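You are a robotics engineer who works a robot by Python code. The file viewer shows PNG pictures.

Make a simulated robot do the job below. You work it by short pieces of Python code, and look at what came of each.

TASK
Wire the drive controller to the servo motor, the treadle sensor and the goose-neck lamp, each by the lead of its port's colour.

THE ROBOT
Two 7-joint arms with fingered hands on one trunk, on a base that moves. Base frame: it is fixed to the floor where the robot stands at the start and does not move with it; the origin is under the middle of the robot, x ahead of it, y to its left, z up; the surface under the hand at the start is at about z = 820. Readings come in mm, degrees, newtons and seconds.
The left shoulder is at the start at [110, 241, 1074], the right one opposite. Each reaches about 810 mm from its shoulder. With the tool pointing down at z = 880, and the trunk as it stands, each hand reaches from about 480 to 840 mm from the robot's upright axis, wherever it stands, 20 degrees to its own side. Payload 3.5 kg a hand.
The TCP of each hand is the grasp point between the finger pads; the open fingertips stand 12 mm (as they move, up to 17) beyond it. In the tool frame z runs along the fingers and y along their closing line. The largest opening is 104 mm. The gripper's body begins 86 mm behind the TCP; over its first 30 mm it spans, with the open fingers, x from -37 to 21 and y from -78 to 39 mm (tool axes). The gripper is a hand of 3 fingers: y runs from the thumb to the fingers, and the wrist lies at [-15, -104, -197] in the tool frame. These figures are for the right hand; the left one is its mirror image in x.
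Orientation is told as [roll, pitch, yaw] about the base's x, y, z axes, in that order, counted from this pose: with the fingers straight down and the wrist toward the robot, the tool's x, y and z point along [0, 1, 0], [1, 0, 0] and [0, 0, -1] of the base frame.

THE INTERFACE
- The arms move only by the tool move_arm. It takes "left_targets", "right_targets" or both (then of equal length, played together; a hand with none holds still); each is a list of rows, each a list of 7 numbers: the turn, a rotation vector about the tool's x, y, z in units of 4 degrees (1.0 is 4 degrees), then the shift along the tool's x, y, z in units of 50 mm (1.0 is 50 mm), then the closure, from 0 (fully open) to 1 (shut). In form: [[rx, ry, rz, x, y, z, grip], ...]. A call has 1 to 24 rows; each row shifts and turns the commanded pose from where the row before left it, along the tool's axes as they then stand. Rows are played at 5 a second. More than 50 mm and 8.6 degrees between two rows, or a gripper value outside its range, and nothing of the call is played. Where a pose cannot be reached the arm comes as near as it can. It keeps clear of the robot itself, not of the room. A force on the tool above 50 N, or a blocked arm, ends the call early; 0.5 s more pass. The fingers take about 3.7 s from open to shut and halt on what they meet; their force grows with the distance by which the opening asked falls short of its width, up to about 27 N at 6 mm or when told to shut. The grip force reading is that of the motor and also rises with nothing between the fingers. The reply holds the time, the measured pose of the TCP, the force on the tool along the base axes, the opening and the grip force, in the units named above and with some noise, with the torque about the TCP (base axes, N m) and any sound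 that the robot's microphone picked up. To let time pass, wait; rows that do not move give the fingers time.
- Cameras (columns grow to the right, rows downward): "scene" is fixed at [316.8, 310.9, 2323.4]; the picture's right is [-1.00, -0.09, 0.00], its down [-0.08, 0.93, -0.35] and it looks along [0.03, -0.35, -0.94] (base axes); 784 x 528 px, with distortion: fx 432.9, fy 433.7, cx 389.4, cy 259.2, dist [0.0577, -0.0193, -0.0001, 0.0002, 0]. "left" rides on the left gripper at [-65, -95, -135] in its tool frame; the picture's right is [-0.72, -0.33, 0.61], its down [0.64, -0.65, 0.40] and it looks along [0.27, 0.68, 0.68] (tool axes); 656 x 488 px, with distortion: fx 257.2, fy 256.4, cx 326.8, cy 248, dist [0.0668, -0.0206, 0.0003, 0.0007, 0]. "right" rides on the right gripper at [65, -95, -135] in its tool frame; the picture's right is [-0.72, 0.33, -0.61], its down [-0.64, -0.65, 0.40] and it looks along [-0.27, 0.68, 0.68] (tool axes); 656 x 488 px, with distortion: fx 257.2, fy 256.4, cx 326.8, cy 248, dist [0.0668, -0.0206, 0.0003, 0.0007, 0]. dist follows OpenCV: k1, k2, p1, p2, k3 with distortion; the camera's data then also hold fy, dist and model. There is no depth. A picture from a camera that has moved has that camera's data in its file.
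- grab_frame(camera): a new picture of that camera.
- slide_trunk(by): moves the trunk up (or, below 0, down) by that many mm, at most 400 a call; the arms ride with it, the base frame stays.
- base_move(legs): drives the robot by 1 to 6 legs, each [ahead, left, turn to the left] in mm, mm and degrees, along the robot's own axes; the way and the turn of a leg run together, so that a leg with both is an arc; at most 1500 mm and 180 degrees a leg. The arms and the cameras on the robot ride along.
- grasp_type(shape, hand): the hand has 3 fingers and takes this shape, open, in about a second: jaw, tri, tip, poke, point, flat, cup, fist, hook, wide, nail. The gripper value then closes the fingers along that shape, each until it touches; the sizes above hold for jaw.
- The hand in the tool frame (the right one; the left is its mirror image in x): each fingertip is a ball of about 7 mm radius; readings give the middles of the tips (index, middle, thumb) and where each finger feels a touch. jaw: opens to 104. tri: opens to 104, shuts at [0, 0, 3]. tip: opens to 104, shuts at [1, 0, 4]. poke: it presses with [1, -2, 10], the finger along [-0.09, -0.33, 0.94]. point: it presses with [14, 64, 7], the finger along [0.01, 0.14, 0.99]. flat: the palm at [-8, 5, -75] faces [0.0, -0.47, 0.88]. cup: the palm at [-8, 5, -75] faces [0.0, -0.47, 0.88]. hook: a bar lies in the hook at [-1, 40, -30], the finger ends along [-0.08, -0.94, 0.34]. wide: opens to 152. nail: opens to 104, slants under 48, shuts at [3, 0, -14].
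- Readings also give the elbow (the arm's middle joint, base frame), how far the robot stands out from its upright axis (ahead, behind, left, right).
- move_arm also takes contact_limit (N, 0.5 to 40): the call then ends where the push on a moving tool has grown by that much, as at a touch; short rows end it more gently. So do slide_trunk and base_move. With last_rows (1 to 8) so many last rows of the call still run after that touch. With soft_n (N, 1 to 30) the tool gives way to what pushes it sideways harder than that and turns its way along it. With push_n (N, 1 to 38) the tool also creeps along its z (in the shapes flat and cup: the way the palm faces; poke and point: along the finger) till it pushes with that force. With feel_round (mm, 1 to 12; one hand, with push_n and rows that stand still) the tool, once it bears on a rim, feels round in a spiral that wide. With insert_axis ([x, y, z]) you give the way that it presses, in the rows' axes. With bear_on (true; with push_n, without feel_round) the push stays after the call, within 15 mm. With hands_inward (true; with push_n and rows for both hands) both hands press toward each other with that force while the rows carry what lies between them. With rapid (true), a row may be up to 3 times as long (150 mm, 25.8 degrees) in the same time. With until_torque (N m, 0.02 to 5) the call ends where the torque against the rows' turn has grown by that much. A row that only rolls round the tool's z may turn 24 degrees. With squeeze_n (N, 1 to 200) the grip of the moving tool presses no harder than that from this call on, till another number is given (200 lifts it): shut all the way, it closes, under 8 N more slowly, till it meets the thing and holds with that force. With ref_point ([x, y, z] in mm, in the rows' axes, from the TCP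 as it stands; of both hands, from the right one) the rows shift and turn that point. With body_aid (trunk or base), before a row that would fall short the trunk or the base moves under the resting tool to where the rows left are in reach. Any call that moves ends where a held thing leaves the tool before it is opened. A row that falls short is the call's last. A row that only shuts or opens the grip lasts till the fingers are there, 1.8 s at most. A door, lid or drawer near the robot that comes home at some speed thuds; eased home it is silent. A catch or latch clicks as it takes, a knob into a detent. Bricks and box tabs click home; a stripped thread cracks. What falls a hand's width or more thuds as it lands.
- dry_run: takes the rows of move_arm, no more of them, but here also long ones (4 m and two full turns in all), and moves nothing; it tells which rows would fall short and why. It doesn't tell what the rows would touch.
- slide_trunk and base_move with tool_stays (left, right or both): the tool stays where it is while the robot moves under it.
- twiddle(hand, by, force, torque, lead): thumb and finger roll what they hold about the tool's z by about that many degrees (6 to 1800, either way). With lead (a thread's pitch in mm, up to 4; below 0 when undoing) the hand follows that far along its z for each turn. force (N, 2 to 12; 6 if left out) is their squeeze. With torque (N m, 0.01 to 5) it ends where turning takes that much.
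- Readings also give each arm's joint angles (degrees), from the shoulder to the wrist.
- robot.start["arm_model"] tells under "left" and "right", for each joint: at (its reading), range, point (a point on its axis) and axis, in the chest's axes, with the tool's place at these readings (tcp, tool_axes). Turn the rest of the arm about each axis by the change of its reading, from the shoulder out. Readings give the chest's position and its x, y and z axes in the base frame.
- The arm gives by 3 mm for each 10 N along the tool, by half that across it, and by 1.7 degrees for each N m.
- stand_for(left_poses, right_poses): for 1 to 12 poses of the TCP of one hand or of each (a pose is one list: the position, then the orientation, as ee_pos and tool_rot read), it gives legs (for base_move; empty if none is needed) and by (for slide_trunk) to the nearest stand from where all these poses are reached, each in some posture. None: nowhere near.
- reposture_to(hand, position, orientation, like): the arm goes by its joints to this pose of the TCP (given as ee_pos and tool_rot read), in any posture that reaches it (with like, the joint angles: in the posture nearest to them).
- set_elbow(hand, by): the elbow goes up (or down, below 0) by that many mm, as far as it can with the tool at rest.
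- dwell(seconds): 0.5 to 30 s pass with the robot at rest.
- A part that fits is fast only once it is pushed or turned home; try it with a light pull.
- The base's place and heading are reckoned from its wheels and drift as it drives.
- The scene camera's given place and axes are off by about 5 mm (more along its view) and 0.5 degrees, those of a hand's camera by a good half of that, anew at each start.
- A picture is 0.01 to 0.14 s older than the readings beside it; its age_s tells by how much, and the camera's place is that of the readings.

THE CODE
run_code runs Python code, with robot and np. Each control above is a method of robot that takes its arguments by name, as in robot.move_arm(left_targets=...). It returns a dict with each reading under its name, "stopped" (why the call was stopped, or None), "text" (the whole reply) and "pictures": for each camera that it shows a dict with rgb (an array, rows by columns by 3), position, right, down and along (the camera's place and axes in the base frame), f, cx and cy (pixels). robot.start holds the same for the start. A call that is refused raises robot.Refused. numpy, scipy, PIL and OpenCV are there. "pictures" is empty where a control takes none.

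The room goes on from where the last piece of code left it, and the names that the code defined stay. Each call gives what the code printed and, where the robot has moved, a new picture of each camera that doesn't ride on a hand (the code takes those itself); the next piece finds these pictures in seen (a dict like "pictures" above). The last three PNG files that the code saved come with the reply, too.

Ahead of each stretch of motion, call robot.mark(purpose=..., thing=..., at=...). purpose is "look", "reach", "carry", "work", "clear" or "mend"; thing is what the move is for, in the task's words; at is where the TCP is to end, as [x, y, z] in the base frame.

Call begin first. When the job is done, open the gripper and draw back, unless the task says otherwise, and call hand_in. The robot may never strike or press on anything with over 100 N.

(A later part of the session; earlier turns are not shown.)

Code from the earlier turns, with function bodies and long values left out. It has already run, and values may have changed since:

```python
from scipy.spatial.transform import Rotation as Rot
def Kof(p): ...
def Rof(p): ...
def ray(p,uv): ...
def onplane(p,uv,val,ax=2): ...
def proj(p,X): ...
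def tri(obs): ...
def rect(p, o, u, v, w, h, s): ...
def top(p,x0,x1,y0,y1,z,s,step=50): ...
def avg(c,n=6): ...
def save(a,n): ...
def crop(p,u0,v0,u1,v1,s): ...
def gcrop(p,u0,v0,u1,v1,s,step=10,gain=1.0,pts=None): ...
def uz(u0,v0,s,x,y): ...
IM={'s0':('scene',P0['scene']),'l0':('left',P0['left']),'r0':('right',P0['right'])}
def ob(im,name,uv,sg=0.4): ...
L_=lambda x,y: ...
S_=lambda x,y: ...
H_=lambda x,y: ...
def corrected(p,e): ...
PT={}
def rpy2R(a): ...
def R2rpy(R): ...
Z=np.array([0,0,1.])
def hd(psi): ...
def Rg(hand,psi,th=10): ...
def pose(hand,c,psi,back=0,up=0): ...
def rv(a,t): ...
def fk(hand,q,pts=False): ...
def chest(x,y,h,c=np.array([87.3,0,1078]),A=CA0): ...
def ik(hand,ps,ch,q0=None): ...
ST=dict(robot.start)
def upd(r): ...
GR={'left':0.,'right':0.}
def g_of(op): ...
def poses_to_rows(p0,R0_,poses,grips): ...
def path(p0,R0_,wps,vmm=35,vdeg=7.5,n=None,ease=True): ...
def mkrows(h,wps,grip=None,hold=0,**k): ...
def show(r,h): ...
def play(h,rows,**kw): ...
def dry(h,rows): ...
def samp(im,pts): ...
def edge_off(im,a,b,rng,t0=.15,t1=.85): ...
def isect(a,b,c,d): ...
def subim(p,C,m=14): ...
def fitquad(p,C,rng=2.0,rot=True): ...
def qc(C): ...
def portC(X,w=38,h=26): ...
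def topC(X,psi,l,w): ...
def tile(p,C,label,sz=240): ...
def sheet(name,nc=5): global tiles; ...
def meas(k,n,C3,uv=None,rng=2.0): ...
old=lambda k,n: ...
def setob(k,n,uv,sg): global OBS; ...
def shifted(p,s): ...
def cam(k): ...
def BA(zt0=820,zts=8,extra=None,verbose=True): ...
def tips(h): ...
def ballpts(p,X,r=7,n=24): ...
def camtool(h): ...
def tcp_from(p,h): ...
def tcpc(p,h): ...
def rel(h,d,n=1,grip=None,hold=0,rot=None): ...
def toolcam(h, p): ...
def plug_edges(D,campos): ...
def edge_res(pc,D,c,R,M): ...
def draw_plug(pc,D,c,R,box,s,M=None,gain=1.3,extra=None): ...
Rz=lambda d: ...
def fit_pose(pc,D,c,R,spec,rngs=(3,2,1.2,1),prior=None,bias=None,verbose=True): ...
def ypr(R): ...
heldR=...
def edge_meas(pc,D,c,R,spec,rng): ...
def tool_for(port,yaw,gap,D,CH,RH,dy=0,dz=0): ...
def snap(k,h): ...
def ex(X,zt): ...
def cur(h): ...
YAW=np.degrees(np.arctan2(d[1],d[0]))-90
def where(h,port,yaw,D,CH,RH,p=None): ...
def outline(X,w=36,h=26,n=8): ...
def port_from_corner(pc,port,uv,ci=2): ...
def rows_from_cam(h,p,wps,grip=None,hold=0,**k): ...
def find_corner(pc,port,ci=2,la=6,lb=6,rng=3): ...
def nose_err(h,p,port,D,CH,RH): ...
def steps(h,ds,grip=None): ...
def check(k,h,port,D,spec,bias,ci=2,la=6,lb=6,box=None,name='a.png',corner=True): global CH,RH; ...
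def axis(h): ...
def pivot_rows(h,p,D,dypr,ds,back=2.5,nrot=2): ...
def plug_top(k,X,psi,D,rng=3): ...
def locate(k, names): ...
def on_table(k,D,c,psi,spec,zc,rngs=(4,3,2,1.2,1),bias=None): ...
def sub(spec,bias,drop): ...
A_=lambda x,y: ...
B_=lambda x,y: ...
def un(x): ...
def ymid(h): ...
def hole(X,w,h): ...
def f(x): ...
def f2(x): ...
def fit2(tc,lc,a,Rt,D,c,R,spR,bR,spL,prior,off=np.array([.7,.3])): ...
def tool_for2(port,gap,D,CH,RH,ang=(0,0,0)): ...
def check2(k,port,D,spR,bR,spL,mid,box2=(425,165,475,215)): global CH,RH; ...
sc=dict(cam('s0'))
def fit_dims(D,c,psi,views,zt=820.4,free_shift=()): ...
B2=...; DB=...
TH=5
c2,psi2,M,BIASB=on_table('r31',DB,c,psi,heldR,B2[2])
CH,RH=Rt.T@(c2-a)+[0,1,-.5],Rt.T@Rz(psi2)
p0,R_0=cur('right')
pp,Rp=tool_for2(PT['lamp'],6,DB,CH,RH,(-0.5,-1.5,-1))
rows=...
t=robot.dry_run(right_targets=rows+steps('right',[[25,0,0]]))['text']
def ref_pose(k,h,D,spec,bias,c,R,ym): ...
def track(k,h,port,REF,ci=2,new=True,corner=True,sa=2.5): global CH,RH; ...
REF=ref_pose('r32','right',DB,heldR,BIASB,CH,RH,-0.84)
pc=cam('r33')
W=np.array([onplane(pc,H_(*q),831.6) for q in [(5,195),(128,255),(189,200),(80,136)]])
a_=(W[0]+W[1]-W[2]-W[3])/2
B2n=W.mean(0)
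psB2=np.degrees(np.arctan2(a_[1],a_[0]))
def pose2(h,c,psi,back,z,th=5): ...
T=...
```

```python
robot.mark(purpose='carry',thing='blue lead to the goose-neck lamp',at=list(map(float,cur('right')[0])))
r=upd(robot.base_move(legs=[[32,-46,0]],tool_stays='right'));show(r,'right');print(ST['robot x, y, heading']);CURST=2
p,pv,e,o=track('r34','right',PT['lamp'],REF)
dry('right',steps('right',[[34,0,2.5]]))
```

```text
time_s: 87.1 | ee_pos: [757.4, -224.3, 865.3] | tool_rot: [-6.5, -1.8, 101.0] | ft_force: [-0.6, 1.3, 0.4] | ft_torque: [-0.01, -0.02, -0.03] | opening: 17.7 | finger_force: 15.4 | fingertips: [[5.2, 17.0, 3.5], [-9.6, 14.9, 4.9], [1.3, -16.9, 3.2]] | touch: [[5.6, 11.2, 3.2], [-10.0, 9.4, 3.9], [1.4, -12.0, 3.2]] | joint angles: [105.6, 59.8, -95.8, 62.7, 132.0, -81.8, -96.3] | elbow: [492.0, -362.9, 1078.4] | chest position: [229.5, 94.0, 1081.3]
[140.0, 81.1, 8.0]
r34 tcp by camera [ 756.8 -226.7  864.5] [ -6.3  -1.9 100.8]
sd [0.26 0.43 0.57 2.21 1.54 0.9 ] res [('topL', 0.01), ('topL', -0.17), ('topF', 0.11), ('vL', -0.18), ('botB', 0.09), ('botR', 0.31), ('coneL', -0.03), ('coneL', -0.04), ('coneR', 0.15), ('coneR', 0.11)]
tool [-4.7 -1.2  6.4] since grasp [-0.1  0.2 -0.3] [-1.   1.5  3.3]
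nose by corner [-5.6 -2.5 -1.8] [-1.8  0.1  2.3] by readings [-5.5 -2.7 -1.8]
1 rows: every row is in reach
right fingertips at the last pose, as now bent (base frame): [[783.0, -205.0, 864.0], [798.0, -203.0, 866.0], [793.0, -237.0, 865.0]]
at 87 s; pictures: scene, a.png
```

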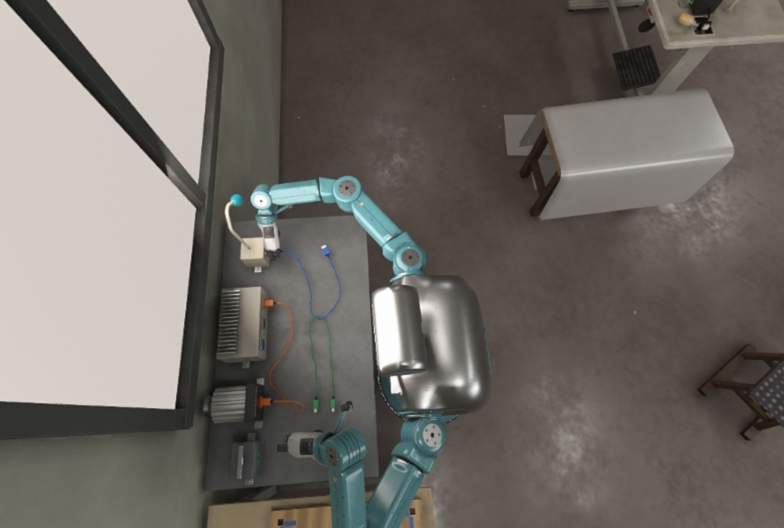

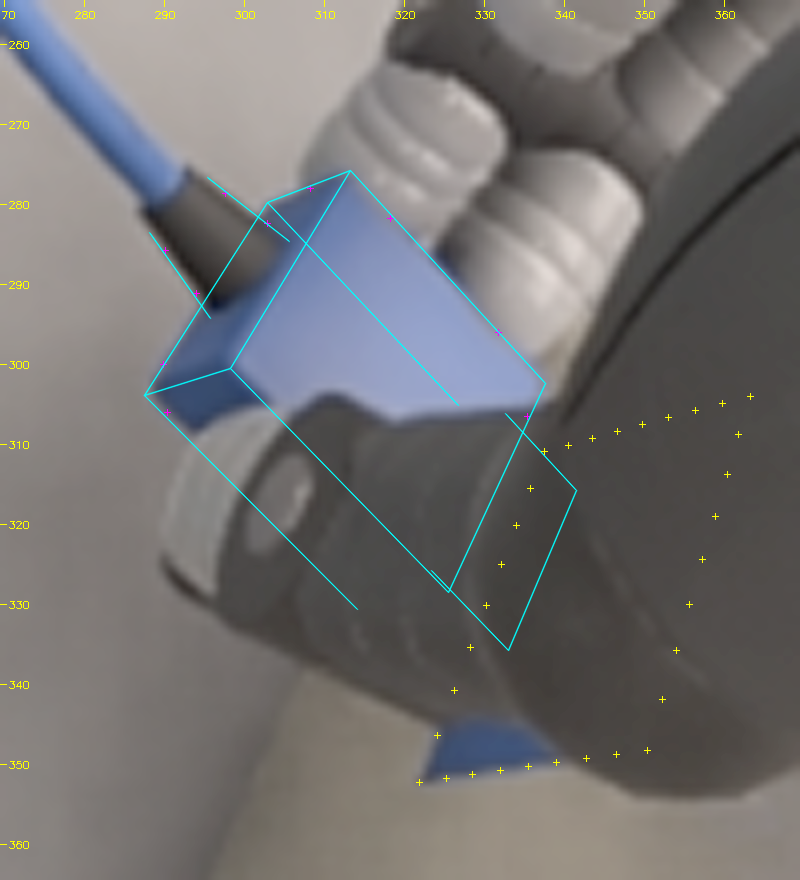

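```python
robot.mark(purpose='work',thing='blue plug into the goose-neck lamp',at=list(map(float,cur('right')[0]+hd(YAW)*15.5)))
r=play('right',pivot_rows('right',p,DB,[0.7,0,-1.7],[[0.8,-e[1]*.6,-e[2]*.6],[1.2,-e[1]*.4,-e[2]*.4]]+[[1.7,0,0]]*7,back=0),contact_limit=9)
p,pv,e,o=track('r35','right',PT['lamp'],REF)
save(gcrop(avg('scene'),210,170,310,270,6),'c.png')
```

```text
time_s: 89.8 | ee_pos: [765.0, -222.5, 866.0] | tool_rot: [-6.2, -0.2, 101.7] | ft_force: [-1.3, -0.1, -0.9] | ft_torque: [0.03, 0.02, -0.01] | opening: 16.6 | finger_force: 14.8 | fingertips: [[3.9, 14.8, 3.6], [-10.2, 15.5, 4.0], [-0.1, -13.2, 2.5]] | touch: [[6.1, 10.8, 4.6], [-11.1, 10.2, 4.0], [0.1, -12.1, 1.5]] | joint angles: [105.9, 57.6, -95.4, 60.7, 130.3, -82.8, -96.1] | elbow: [500.7, -351.2, 1079.8] | right joints allow a turn about the tool's z of: [240.0, -80.0] | chest position: [229.9, 93.8, 1081.3] | stopped in row 9 (right hand): the force on the tool changed by as much as was asked; the commanded pose now lies on the row's line, as far along as the tool got
r35 tcp by camera [ 765.  -222.   866.7] [ -6.2  -0.4 101.5]
sd [0.28 0.51 0.66 1.65 1.34 0.72] res [('topL', 0.04), ('topL', -0.05), ('topF', 0.04), ('vL', -0.02), ('botB', 0.01), ('botR', 0.32), ('coneL', 0.01), ('coneL', -0.0), ('coneR', 0.1), ('coneR', 0.06)]
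tool [-3.8 -1.1  6.5] since grasp [-0.9  0.2 -0.5] [1.2 4.  0.8]
nose by corner [ 1.9  0.8 -1.9] [ 0.9  2.5 -1.8] by readings [ 2.5  1.9 -0.9]
at 90 s; pictures: scene, a.png, c.png
```

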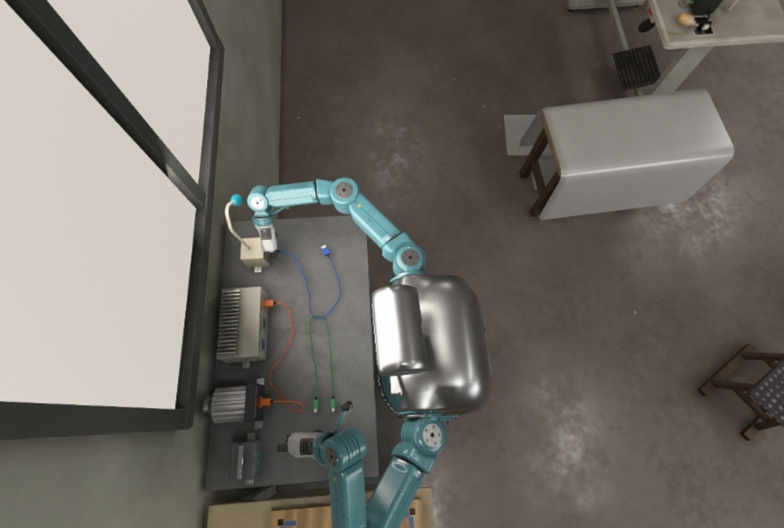

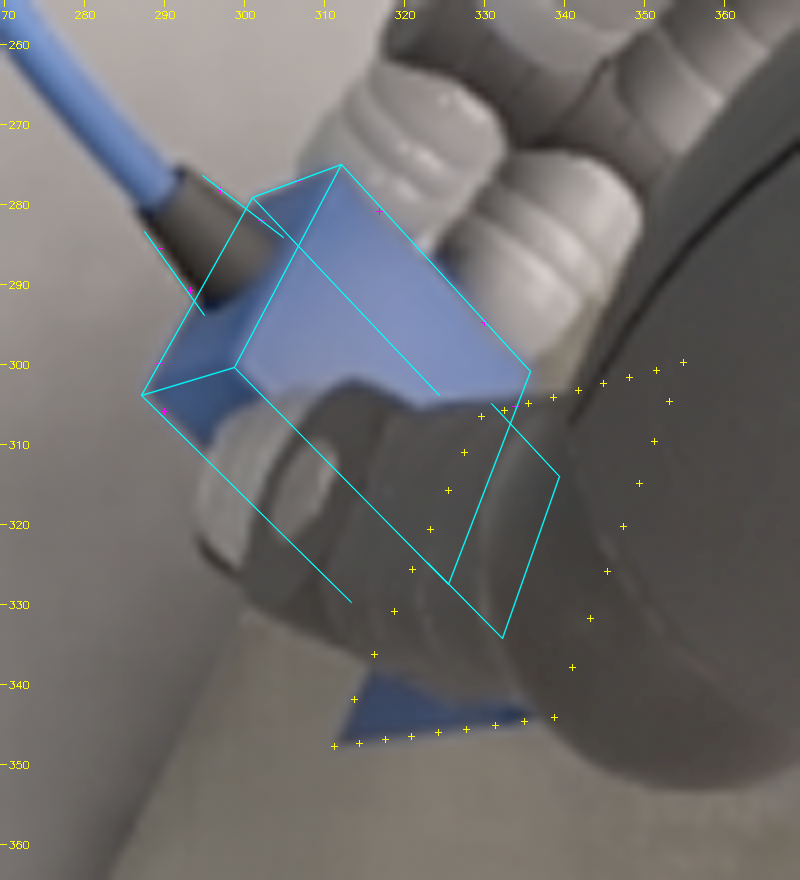

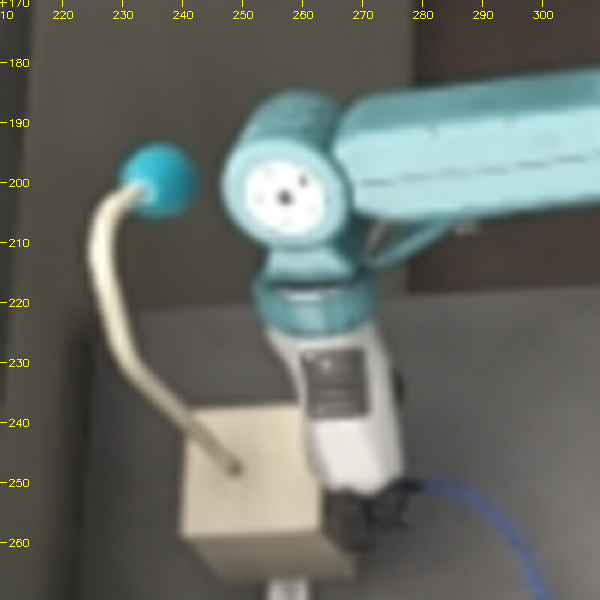

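```python
r=play('right',pivot_rows('right',p,DB,[0,-2.2,0.5],[[0.0,0,0.5],[0.8,0,0.7]]+[[1.5,0,0]]*5,back=0),contact_limit=6)
p,pv,e,o=track('r36','right',PT['lamp'],REF)
```

```text
time_s: 92.0 | ee_pos: [768.9, -221.5, 866.1] | tool_rot: [-8.2, -0.5, 101.5] | ft_force: [-2.8, -0.9, -0.5] | ft_torque: [0.01, 0.04, -0.03] | opening: 17.0 | finger_force: 14.9 | fingertips: [[6.4, 16.0, 3.6], [-10.2, 15.5, 4.0], [0.4, -17.6, 2.8]] | touch: [[5.8, 10.5, 3.0], [-10.6, 10.1, 3.7], [0.3, -12.0, 3.2]] | joint angles: [105.2, 58.3, -94.4, 61.6, 130.2, -81.1, -96.9] | elbow: [499.5, -352.7, 1079.2] | right joints allow a turn about the tool's z of: [240.0, -90.0] | chest position: [229.7, 93.7, 1081.3] | stopped in row 7 (right hand): the force on the tool changed by as much as was asked; the commanded pose now lies on the row's line, as far along as the tool got
r36 tcp by camera [ 768.7 -222.6  867.2] [ -8.1  -0.6 101.4]
sd [0.22 0.37 0.5  1.58 1.13 0.73] res [('topL', 0.13), ('topL', -0.02), ('topF', -0.02), ('vL', 0.09), ('botB', -0.02), ('botR', 0.18), ('coneL', 0.03), ('coneL', -0.03), ('coneR', 0.1), ('coneR', 0.09)]
tool [-2.8 -1.4  6. ] since grasp [-2.  -0.1 -0.2] [-1.   4.1 -0.2]
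nose by corner [ 4.4 -0.6  0.3] [-1.3  0.7 -2.4] by readings [ 5.1 -0.5  0.8]
at 92 s; pictures: scene, a.png
```

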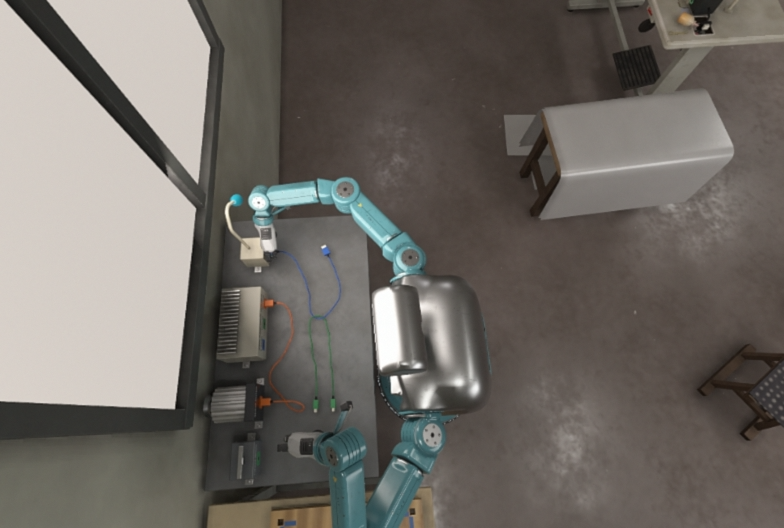

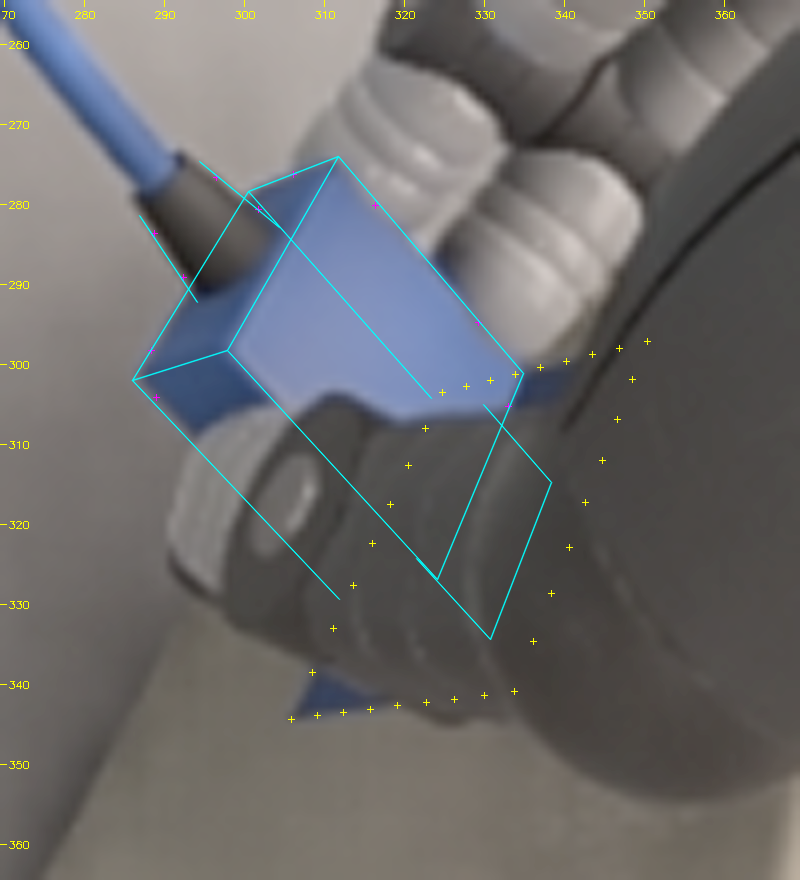

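```python
r=play('right',steps('right',[[1.9,-0.1,-0.1]]*8+[[0,0,0]]),contact_limit=22)
p,pv,e,o=track('r37','right',PT['lamp']+hd(YAW)*1.5,REF)
save(gcrop(avg('scene'),210,170,310,270,6),'c.png')
```

```text
time_s: 93.9 | ee_pos: [776.7, -220.8, 868.1] | tool_rot: [-7.8, -0.6, 102.1] | ft_force: [-23.2, -1.8, 1.0] | ft_torque: [0.0, 0.11, 0.26] | opening: 17.6 | finger_force: 14.8 | fingertips: [[6.4, 16.0, 3.6], [-9.3, 16.6, 4.4], [2.3, -17.6, 2.7]] | touch: [[5.2, 11.9, 4.2], [-12.8, 12.6, 7.9], [2.2, -12.5, 3.6]] | joint angles: [104.6, 55.0, -93.7, 55.9, 130.4, -83.6, -99.0] | elbow: [508.2, -342.9, 1076.9] | right joints allow a turn about the tool's z of: [250.0, -40.0] | chest position: [228.2, 94.8, 1081.3] | heard: snap
r37 tcp by camera [ 777.1 -222.3  868.1] [ -7.7  -0.7 102.1]
sd [0.21 0.38 0.51 1.47 1.07 0.69] res [('topL', 0.11), ('topL', -0.04), ('topF', 0.01), ('vL', 0.05), ('botB', -0.02), ('botR', 0.15), ('coneL', 0.04), ('coneL', -0.0), ('coneR', 0.1), ('coneR', 0.05)]
tool [-0.6 -1.   5.9] since grasp [-4.2  0.1 -0.2] [-0.7  5.7 -0.3]
nose by corner [ 9.4 -1.   0.5] [-0.5  2.8 -2.4] by readings [ 9.6 -0.9  0.7]
at 94 s; pictures: scene, a.png, c.png
```

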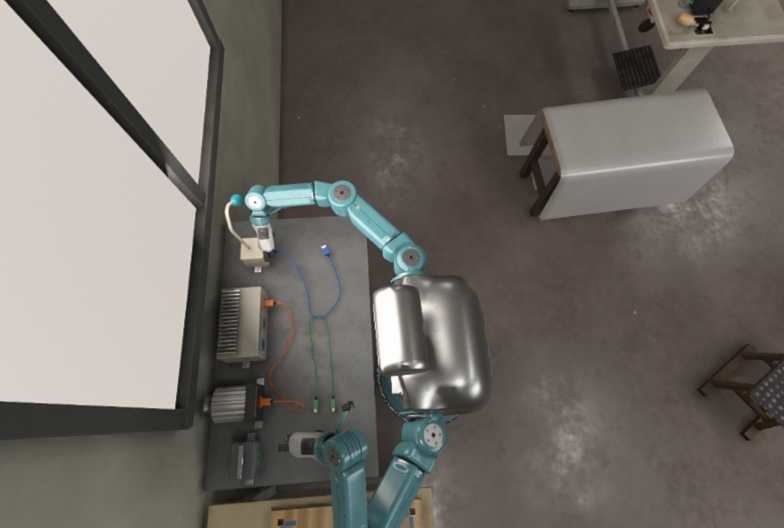

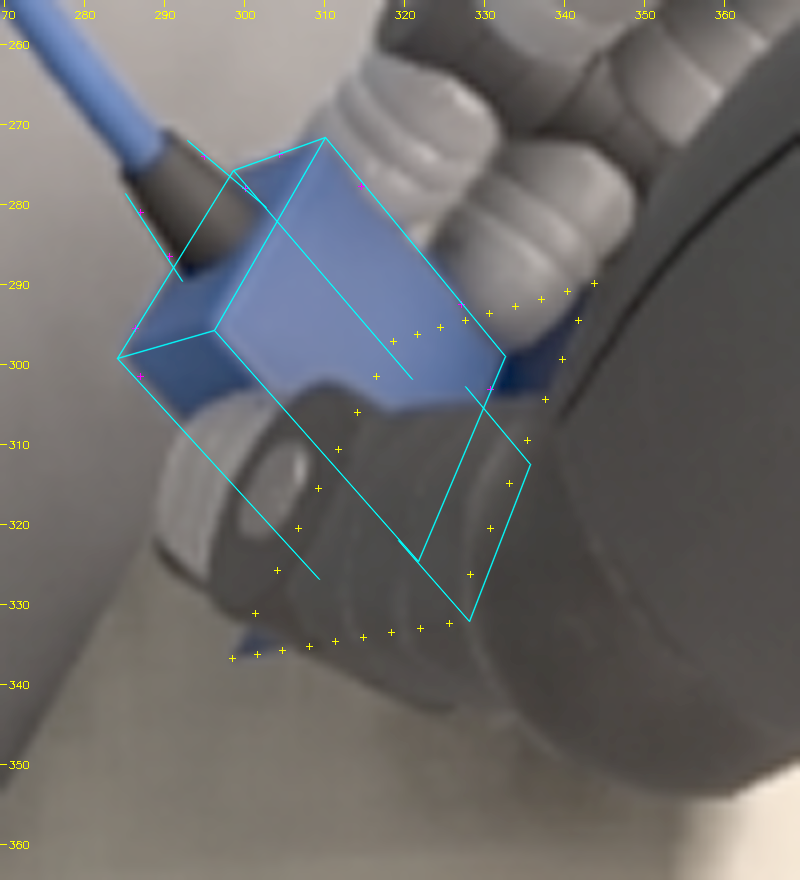

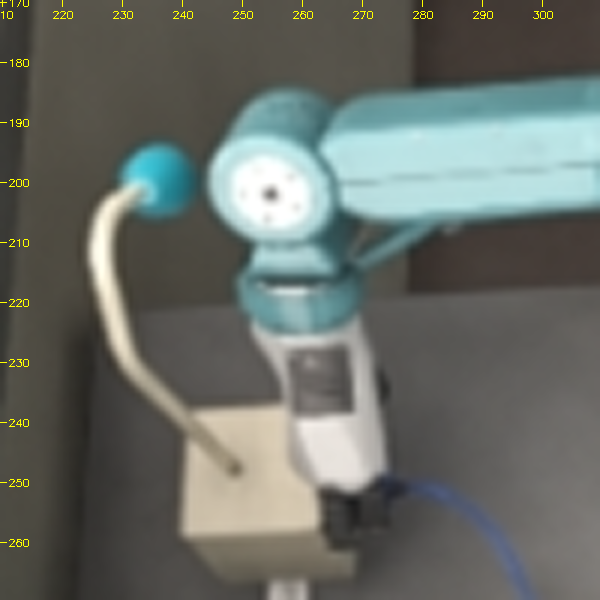

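```python
robot.mark(purpose='work',thing='light pull on the blue plug',at=list(map(float,cur('right')[0]-hd(YAW)*4)))
r=play('right',steps('right',[[-3,0.15,0.15]]*3+[[-1.3,0,0]]*4+[[0,0,0]]*2),contact_limit=28)
p,pv,e,o=track('r38','right',PT['lamp']+hd(YAW)*1,REF)
save(crop(p,0,0,656,488,2),'b.png')
sc['rgb']=avg('scene')['rgb'];save(top(sc,460,860,-330,480,826,1.7),'c.png')
```

```text
time_s: 95.9 | ee_pos: [773.1, -220.6, 867.9] | tool_rot: [-8.8, -0.4, 101.5] | ft_force: [5.4, -0.1, -0.8] | mean force: [5.03, 0.01, -0.81] | ft_torque: [-0.01, -0.02, 0.01] | opening: 17.3 | finger_force: 15.1 | fingertips: [[5.1, 15.9, 4.2], [-11.4, 14.4, 4.0], [0.4, -17.9, 3.0]] | touch: [[6.1, 11.3, 4.0], [-10.4, 10.7, 4.2], [0.1, -12.0, 3.5]] | joint angles: [104.6, 57.8, -93.2, 60.7, 129.6, -81.1, -97.3] | elbow: [500.6, -351.6, 1074.6] | right joints allow a turn about the tool's z of: [240.0, -80.0] | chest position: [231.4, 95.6, 1080.2]
r38 tcp by camera [ 772.9 -222.   867. ] [ -8.7  -0.5 101.4]
sd [0.23 0.37 0.51 1.57 1.17 0.75] res [('topL', 0.11), ('topL', -0.01), ('topF', -0.03), ('vL', 0.15), ('botB', -0.02), ('botR', 0.19), ('coneL', -0.04), ('coneL', -0.02), ('coneR', 0.13), ('coneR', 0.14)]
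tool [-3.1 -1.7  6. ] since grasp [-1.7 -0.4 -0.1] [-0.   4.7  0. ]
nose by corner [ 9.4 -1.2  0.7] [-0.5  0.7 -2.3] by readings [ 8.7 -0.5  0.7]
at 96 s; pictures: scene, a.png, b.png, c.png
```

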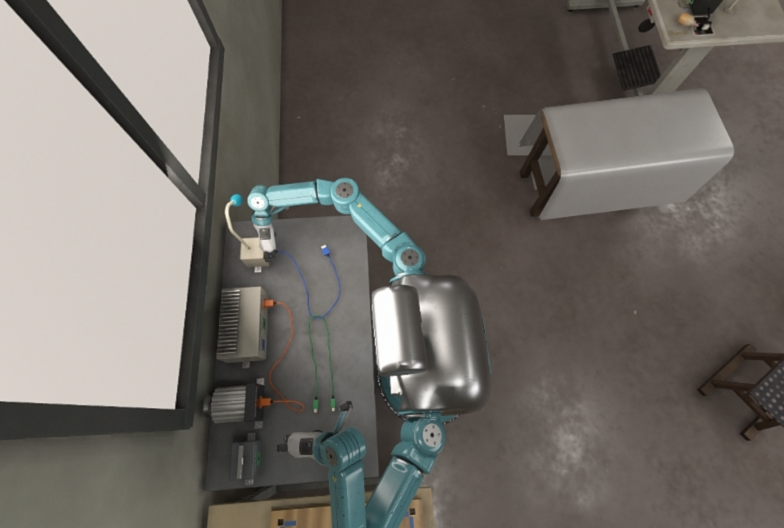

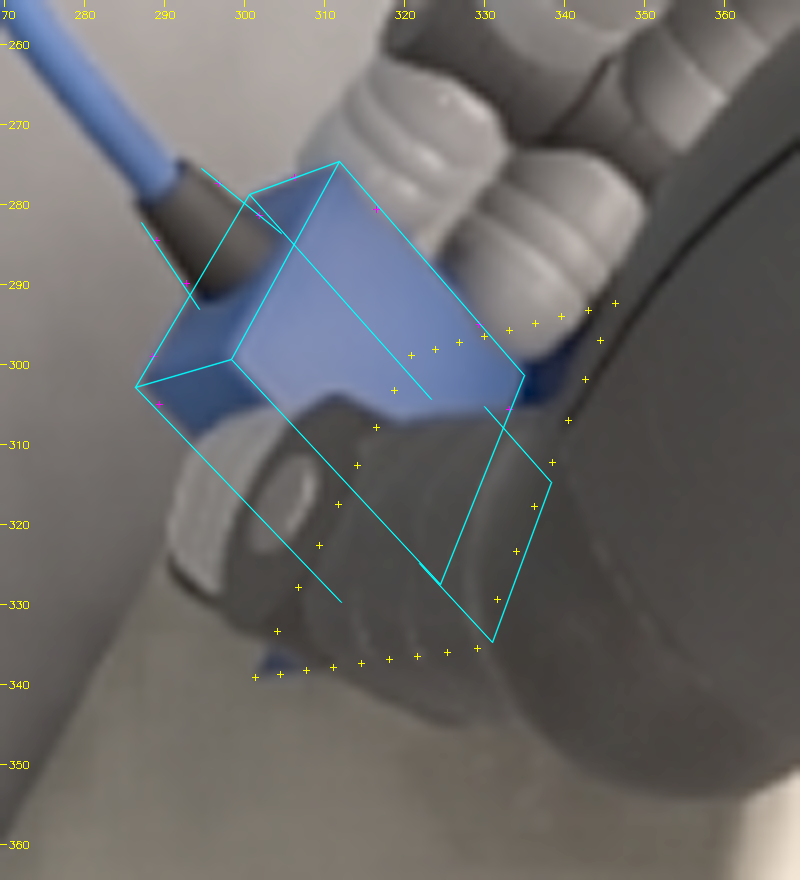

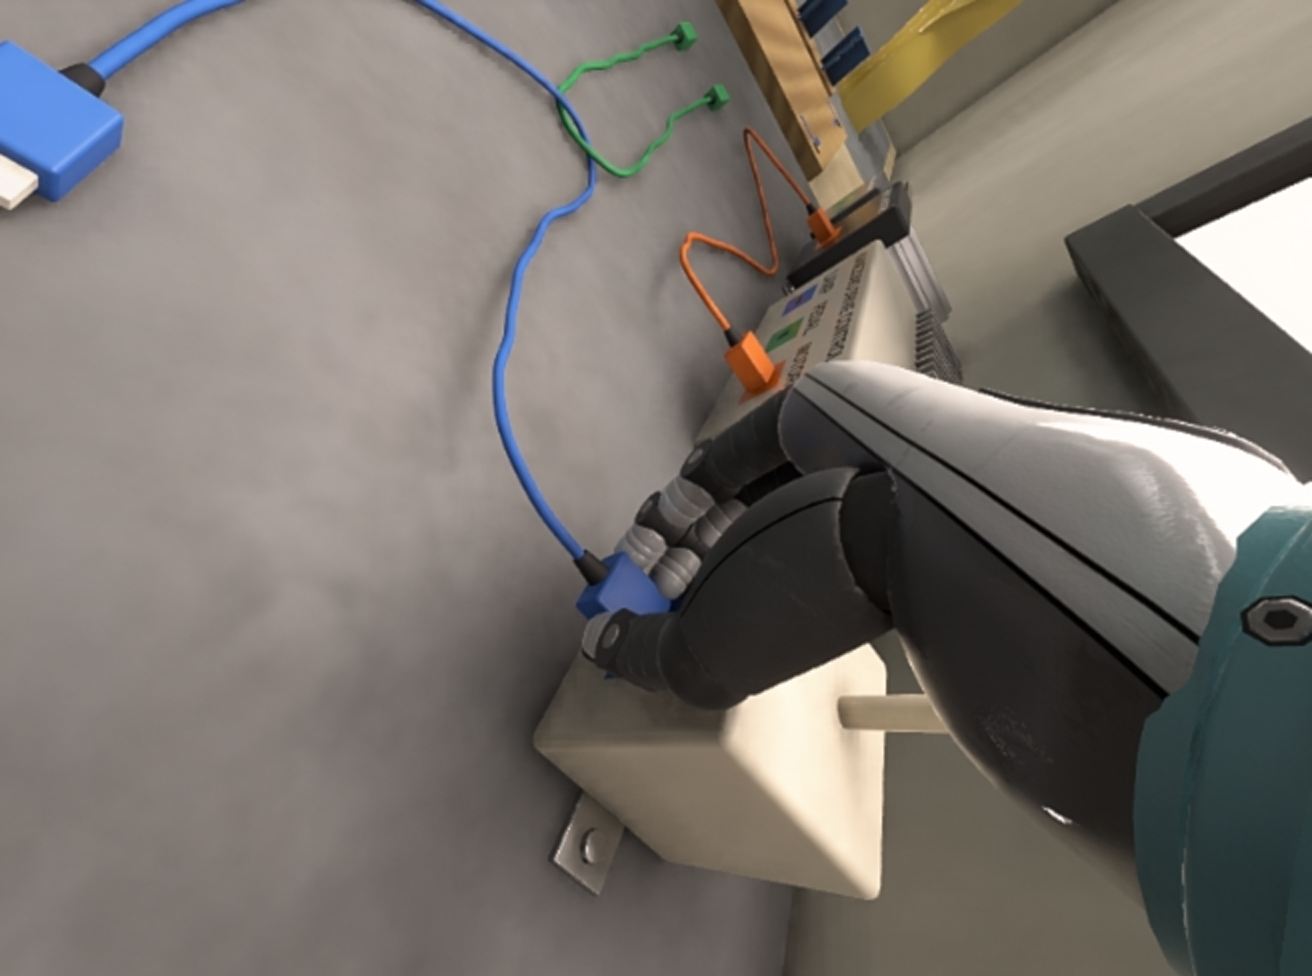

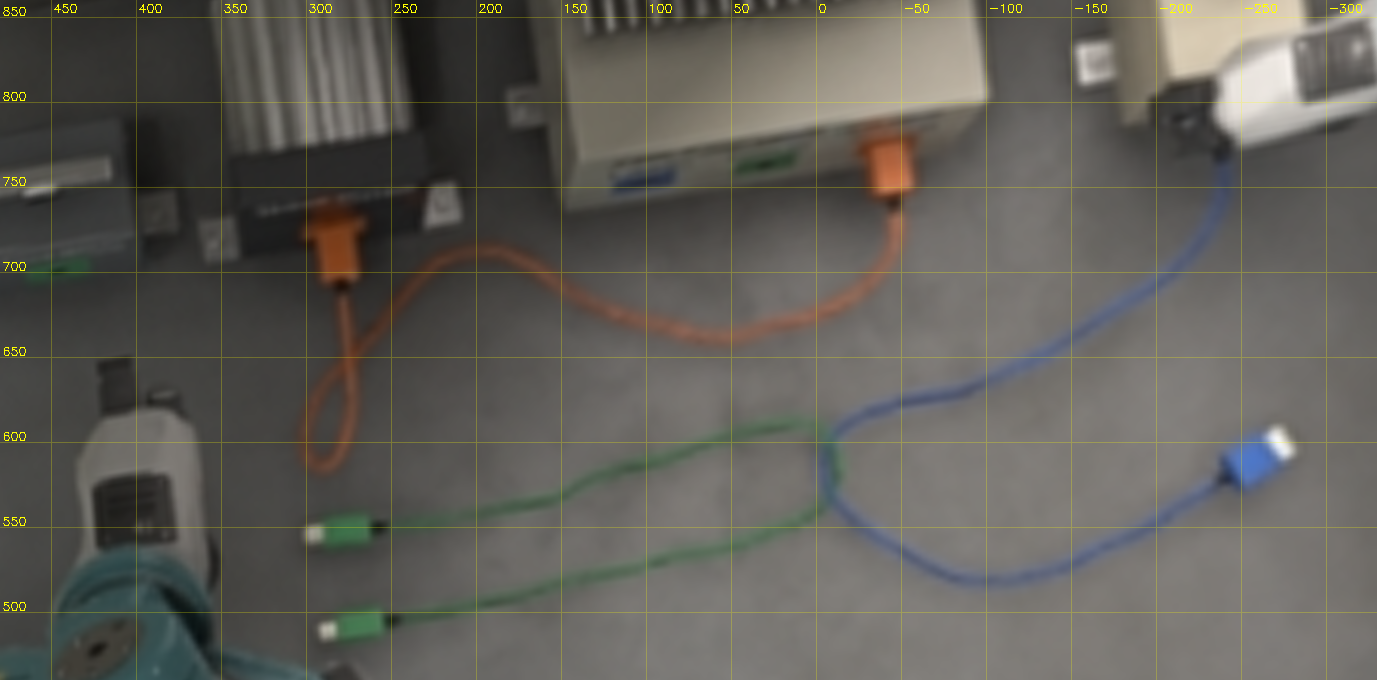

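```python
psi=-59;X=np.array([589,-253,833.]);gp=X-hd(psi)*4.8;R=rv(hd(psi),np.radians(1.5))@Rg('right',psi,TH)
p0,R_0=cur('right')
robot.mark(purpose='clear',thing='blue plug in the goose-neck lamp',at=list(map(float,p0+Z*24-hd(YAW)*12)))
r=play('right',[[0,0,0,0,0,0,g_of(33)]])
p0,R_0=cur('right')
rows=mkrows('right',[(p0+Z*22-hd(YAW)*12,R_0),(np.array([680,-240,902.]),Rg('right',-22,6)),(gp+Z*42+np.array([10,0,0]),Rz(4)@R),(gp+Z*16,R)],vmm=26)
t=robot.dry_run(right_targets=rows)['text'];print(len(rows),t)
if 'every row is in reach' in t:
    robot.mark(purpose='reach',thing='blue lead, second plug',at=list(map(float,gp)))
    r=play('right',rows)
    p=snap('r39','right');save(crop(p,0,0,656,488,2),'b.png')
    c,psi,M,res=on_table('r39',DB,X,psi,heldR,B2[2],bias=BIASB)
    save(draw_plug(cam('r39'),DB,c,Rz(psi),(255,260,355,350),8,M),'a.png')
```

```text
time_s: 97.5 | ee_pos: [772.9, -220.7, 867.9] | tool_rot: [-8.8, -0.4, 101.5] | ft_force: [0.4, 0.6, -0.1] | mean force: [0.44, 0.05, -0.14] | ft_torque: [0.0, 0.0, -0.01] | opening: 31.4 | finger_force: 0.1 | fingertips: [[5.7, 23.9, 4.7], [-11.0, 24.0, 3.8], [0.4, -25.0, 2.5]] | joint angles: [104.5, 57.7, -93.2, 60.5, 129.6, -81.2, -97.3] | elbow: [499.0, -351.5, 1074.4] | right joints allow a turn about the tool's z of: [240.0, -80.0] | chest position: [230.5, 93.8, 1082.1]
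13 every row is in reach
right fingertips at the last pose, as now bent (base frame): [[602.0, -231.0, 845.0], [611.0, -246.0, 847.0], [563.0, -262.0, 846.0]]
time_s: 100.6 | ee_pos: [584.4, -249.8, 849.1] | tool_rot: [-5.0, -1.3, 31.4] | ft_force: [-0.3, -0.1, -0.5] | ft_torque: [-0.05, 0.0, 0.03] | opening: 31.5 | finger_force: 0.0 | fingertips: [[5.7, 23.9, 4.7], [-11.0, 24.0, 3.8], [0.5, -24.1, 2.8]] | joint angles: [107.0, 110.5, -99.7, 137.5, 75.3, -48.0, 6.1] | elbow: [246.5, -442.6, 1067.4] | right joints allow a turn about the tool's z of: [10.0, -200.0] | chest position: [230.6, 93.8, 1081.9]
r39 tcp by camera [ 583.8 -248.9  848.7] [-4.9 -1.5 31.4]
sd [0.14 0.08 0.05 0.06 0.06 0.46] res [('topL', 0.01), ('topL', -0.26), ('topB', -0.1), ('topB', -0.27), ('topF', -0.13), ('vL', 0.02), ('vR', 0.53), ('botB', 0.12), ('botR', 0.21), ('coneL', 0.08), ('coneL', 0.03), ('coneR', -0.17), ('coneR', -0.1)]
plug [ 588.3 -253.6  826. ] [-58.4  -0.    0. ]
at 101 s; pictures: scene, b.png, a.png
```

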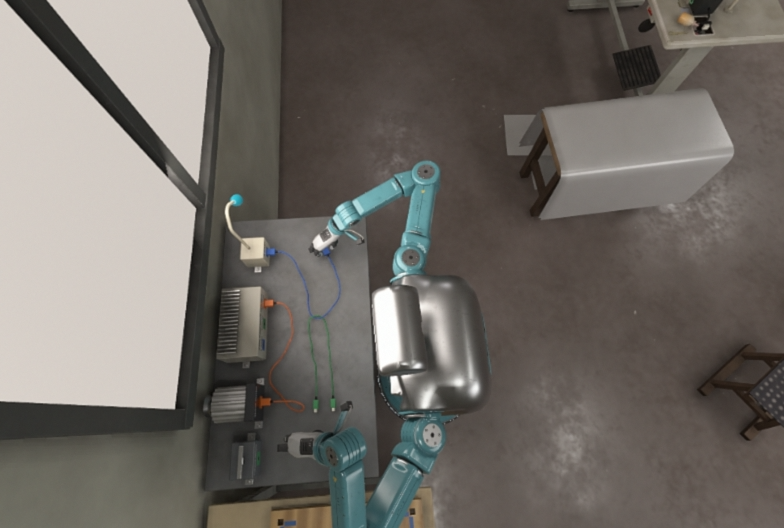

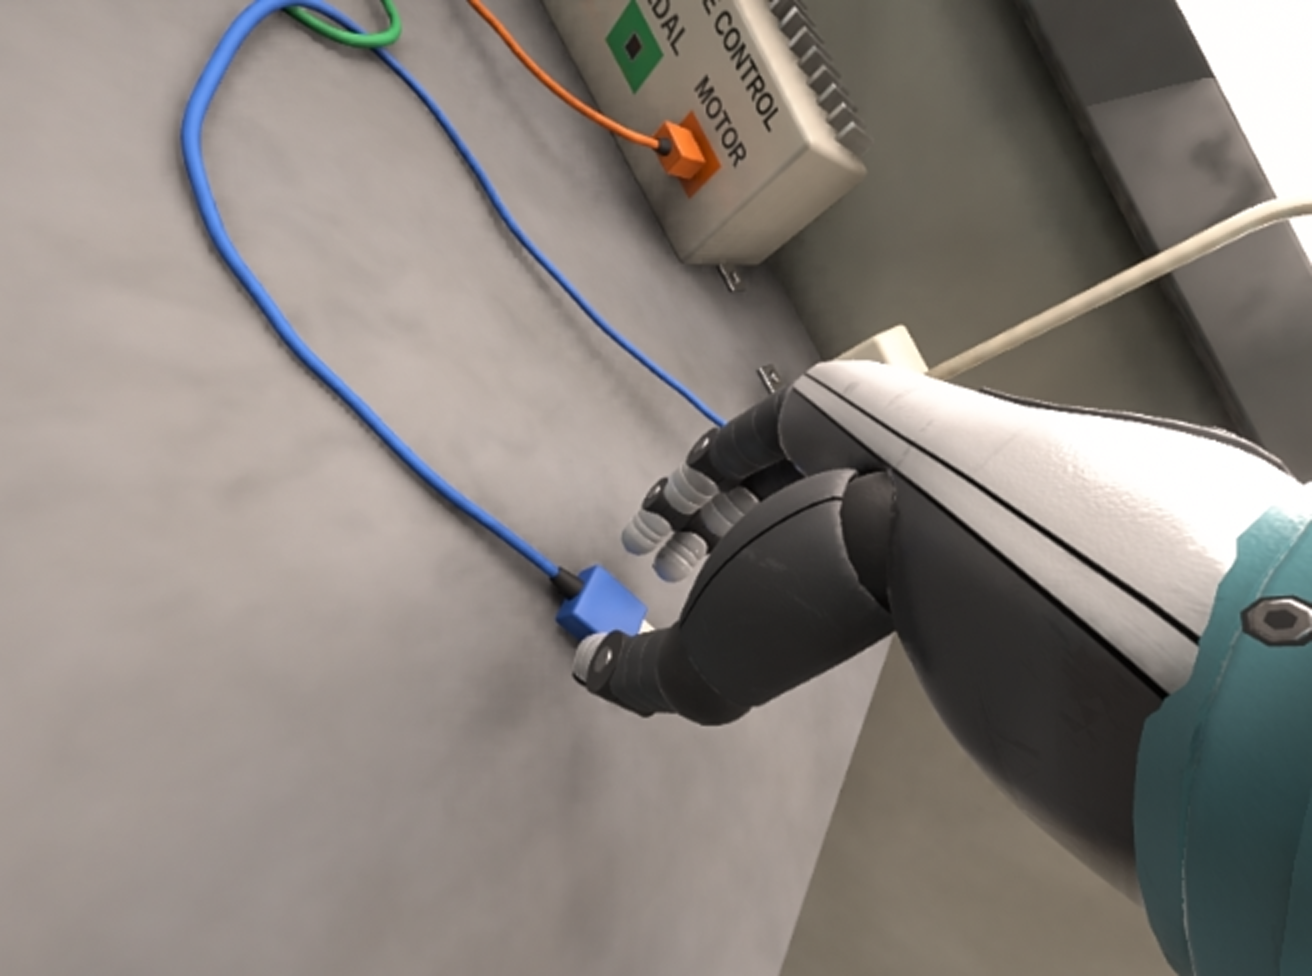

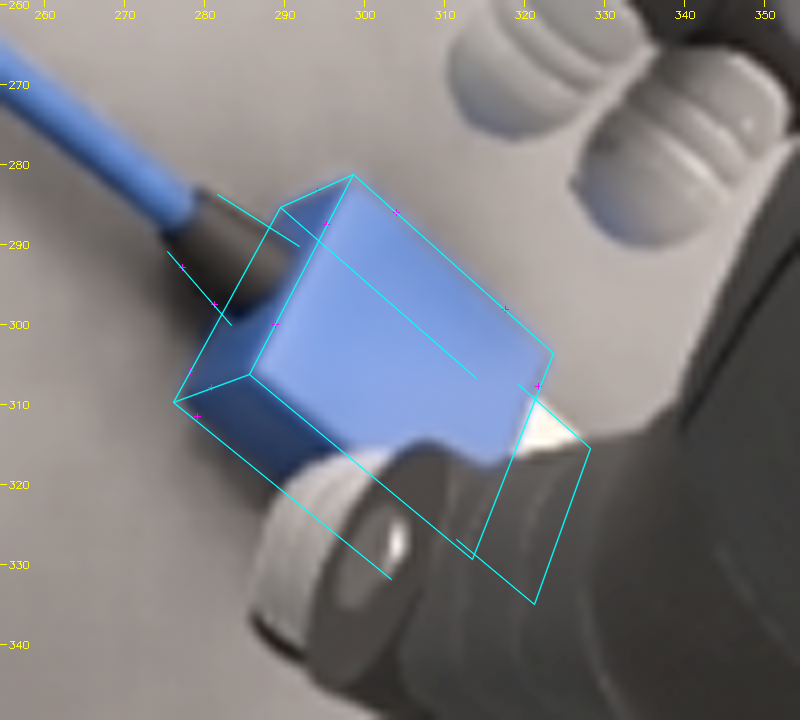

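```python
R=rv(hd(psi),np.radians(1.3))@Rg('right',psi,TH);gp=c-hd(psi)*4.2;gp[2]=832.1
r=play('right',rows_from_cam('right',p,[(gp+Z*9,R),(gp+Z*2,R),(gp,R)],n=5,grip=g_of(28)),contact_limit=3)
p=snap('r40','right');a,Rt=tcpc(p,'right')
c2,psi2,M,BIASB2=on_table('r40',DB,c,psi,heldR,B2[2]);ct=Rt.T@(c2-a);print('in tool',ct.round(1),tips('right').round(1))
```

```text
time_s: 101.9 | ee_pos: [585.7, -250.8, 833.7] | tool_rot: [-5.1, -1.2, 31.4] | ft_force: [0.0, 0.5, 0.4] | ft_torque: [0.03, 0.02, 0.01] | opening: 28.3 | finger_force: 0.0 | fingertips: [[6.4, 21.4, 4.3], [-10.2, 21.0, 3.2], [-0.7, -22.3, 1.7]] | joint angles: [105.4, 109.7, -102.2, 136.3, 72.5, -44.9, 6.6] | elbow: [249.9, -442.5, 1072.1] | right joints allow a turn about the tool's z of: [20.0, -200.0] | chest position: [230.6, 93.8, 1081.9]
r40 tcp by camera [ 585.3 -250.   832.7] [-4.9 -1.4 31.4]
sd [0.11 0.08 0.05 0.06 0.06 0.35] res [('topL', 0.03), ('topL', 0.02), ('topB', 0.14), ('topB', 0.12), ('topF', 0.05), ('vL', -0.15), ('vR', -0.13), ('botB', 0.04), ('botR', -0.47), ('coneL', -0.18), ('coneL', -0.27), ('coneR', 0.27), ('coneR', 0.19)]
plug [ 587.8 -253.   826. ] [-58.1  -0.   -0. ]
in tool [-3.3  0.4  7. ] [[ 600.7 -234.   828.7]
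 [ 608.8 -248.2  831.3]
 [ 566.9 -262.6  830.9]]
at 102 s; pictures: scene
```

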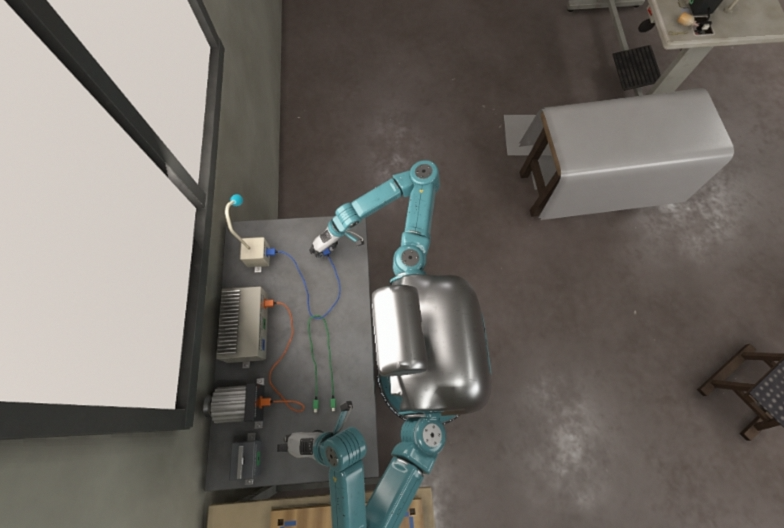

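```python
CH,RH=ct+[-.8,-1,-1],Rt.T@Rz(psi2)
r=play('right',rel('right',-Z*1.2-hd(psi)*.4)+[[0,0,0,0,0,0,GR['right']]]+[[0,0,0,0,0,0,1.0]]*2,squeeze_n=15)
p,pv,e=check('r41','right',PT['cB'],DB,heldR,BIASB2,corner=False)
a,Rt=tcpc(p,'right');print(a+Rt@CH,ypr(Rt@RH))
for t in ST['right_fingertips']: print((RH.T@(np.array(t)-CH)).round(1))
REF=ref_pose('r41','right',DB,heldR,BIASB2,CH,RH,ymid('right'))
p0,R_0=cur('right');pp,Rp=tool_for2(PT['cB'],6,DB,CH,RH,(0,-1,-1));print(pp,R2rpy(Rp))
rows=mkrows('right',[(p0+Z*30+np.array([3,0,0]),R_0),(np.array([612,-170,925.]),Rz(-48)@Rp),(np.array([645,30,925.]),Rz(-10)@Rp),(pp-hd(YAW)*24+Z*10,Rp),(pp,Rp)],vmm=28,hold=1)
dry('right',rows)
```

```text
time_s: 103.7 | ee_pos: [586.6, -249.4, 831.6] | tool_rot: [-5.1, -1.2, 31.4] | ft_force: [-1.0, 0.3, 2.4] | mean force: [-0.79, -0.82, 4.21] | ft_torque: [-0.04, 0.06, 0.0] | opening: 18.6 | finger_force: 15.2 | fingertips: [[6.0, 14.0, 4.1], [-11.4, 15.4, 3.4], [-0.2, -18.2, 3.3]] | touch: [[6.3, 10.1, 5.0], [-11.1, 10.4, 4.0], [-0.3, -13.8, 4.6]] | joint angles: [105.3, 109.4, -102.3, 136.5, 72.0, -44.8, 7.2] | elbow: [250.4, -441.1, 1069.7] | right joints allow a turn about the tool's z of: [20.0, -200.0] | chest position: [230.4, 93.9, 1081.9]
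r41 tcp by camera [ 584.7 -249.5  831.7] [-5.  -1.2 31.4]
sd [0.3  0.49 0.7  1.56 0.53 0.36] res [('topL', 0.29), ('topL', -0.05), ('topB', -0.18), ('topB', 0.02), ('topF', -0.03), ('vL', 0.08), ('vR', -0.01), ('botB', 0.02), ('botR', -0.19), ('coneL', 0.02), ('coneL', 0.08), ('coneR', -0.45), ('coneR', -0.02)]
tool [-4.1 -2.   5.3] moved [-0.1 -1.4  0.7] [-0.6  0.4 -2.9]
nose by readings [-199.2 -355.7  -33.8] [-67.2   0.3  -3. ]
nose by corner [-199.2 -355.7  -33.8]
[ 585.46498869 -254.38914533  826.73970192] [-58.7   0.3  -3. ]
[-10.2  15.9   1.4]
[ 7.  17.2  3.8]
[ -4.1 -16.3   0.4]
[708.06437109 102.78654155 864.832748  ] [-6.36918893 -3.28728563 98.6468925 ]
19 rows: every row is in reach
right fingertips at the last pose, as now bent (base frame): [[702.0, 116.0, 860.0], [718.0, 120.0, 862.0], [712.0, 85.0, 860.0]]
at 104 s; pictures: scene, a.png
```

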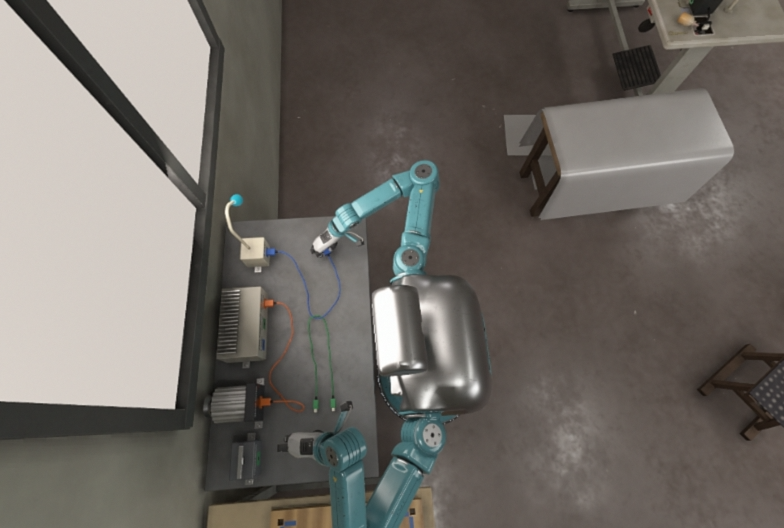

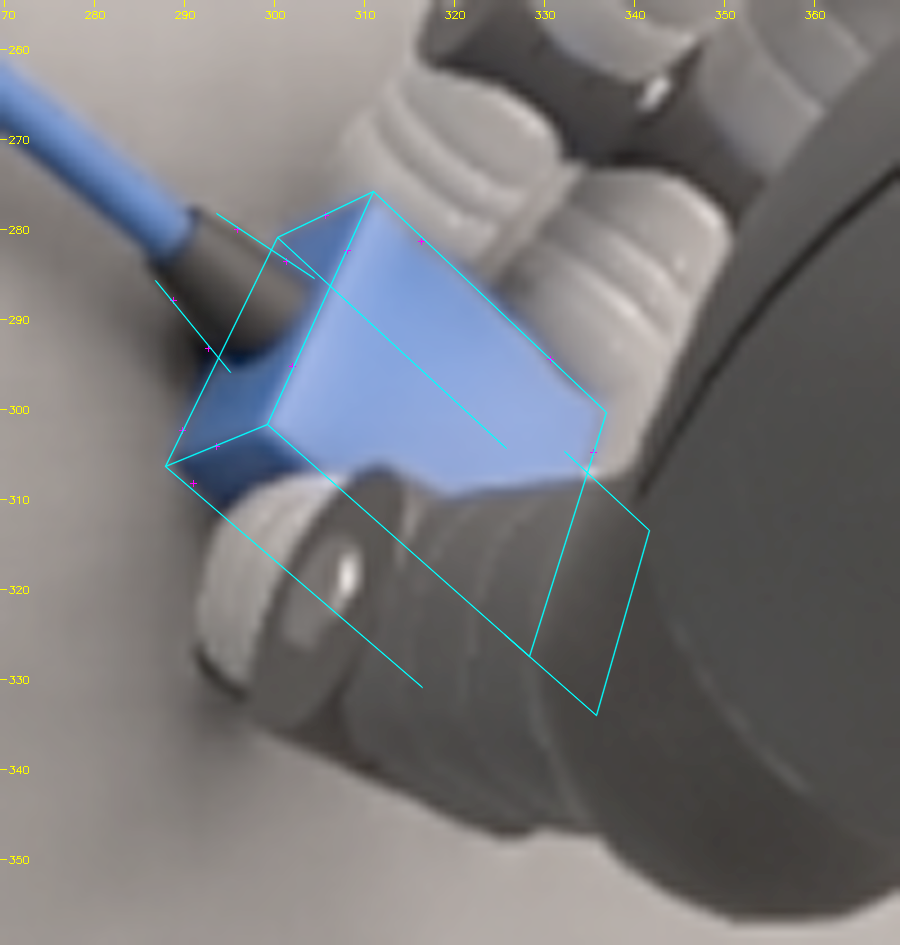

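```python
robot.mark(purpose='carry',thing='blue lead to the drive controller LAMP port',at=list(map(float,pp)))
r=play('right',rows)
p,pv,e,o=track('r42','right',PT['cB'],REF)
save(crop(p,0,0,656,488,2),'b.png');pl=snap('l42','left');save(crop(pl,328,0,656,400,3),'c.png')
```

```text
time_s: 107.7 | ee_pos: [708.9, 100.6, 864.4] | tool_rot: [-6.2, -3.4, 98.8] | ft_force: [-1.2, -0.4, 0.1] | ft_torque: [-0.02, -0.02, 0.02] | opening: 17.4 | finger_force: 15.2 | fingertips: [[6.0, 14.0, 4.1], [-12.0, 15.3, 3.8], [-0.2, -18.2, 3.3]] | touch: [[6.1, 10.2, 4.2], [-12.0, 10.1, 3.5], [0.1, -13.0, 3.5]] | joint angles: [100.6, 34.2, -88.5, 88.4, 109.9, -54.5, -46.1] | elbow: [565.9, -248.0, 1059.7] | right joints allow a turn about the tool's z of: [200.0, -130.0] | chest position: [230.9, 94.7, 1082.1]
r42 tcp by camera [708.9  99.7 866. ] [-6.2 -3.6 98.9]
sd [0.23 0.37 0.52 1.52 1.06 0.68] res [('topL', 0.13), ('topL', -0.03), ('topF', -0.02), ('vL', 0.04), ('botB', 0.03), ('botR', 0.1), ('coneL', 0.01), ('coneL', -0.13), ('coneR', 0.53), ('coneR', 0.06)]
tool [-4.3 -2.2  5.6] since grasp [ 0.2 -0.3 -0.3] [ 0.1 -0.   0.4]
nose by corner [-6.9 -3.9 -0.8] [ 0.3 -0.8 -0.3] by readings [-5.5 -3.2  0.8]
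l42 tcp by camera [ 499.5  367.3 1133.7] [0.  0.2 8.2]
at 108 s; pictures: scene, a.png, b.png, c.png
```

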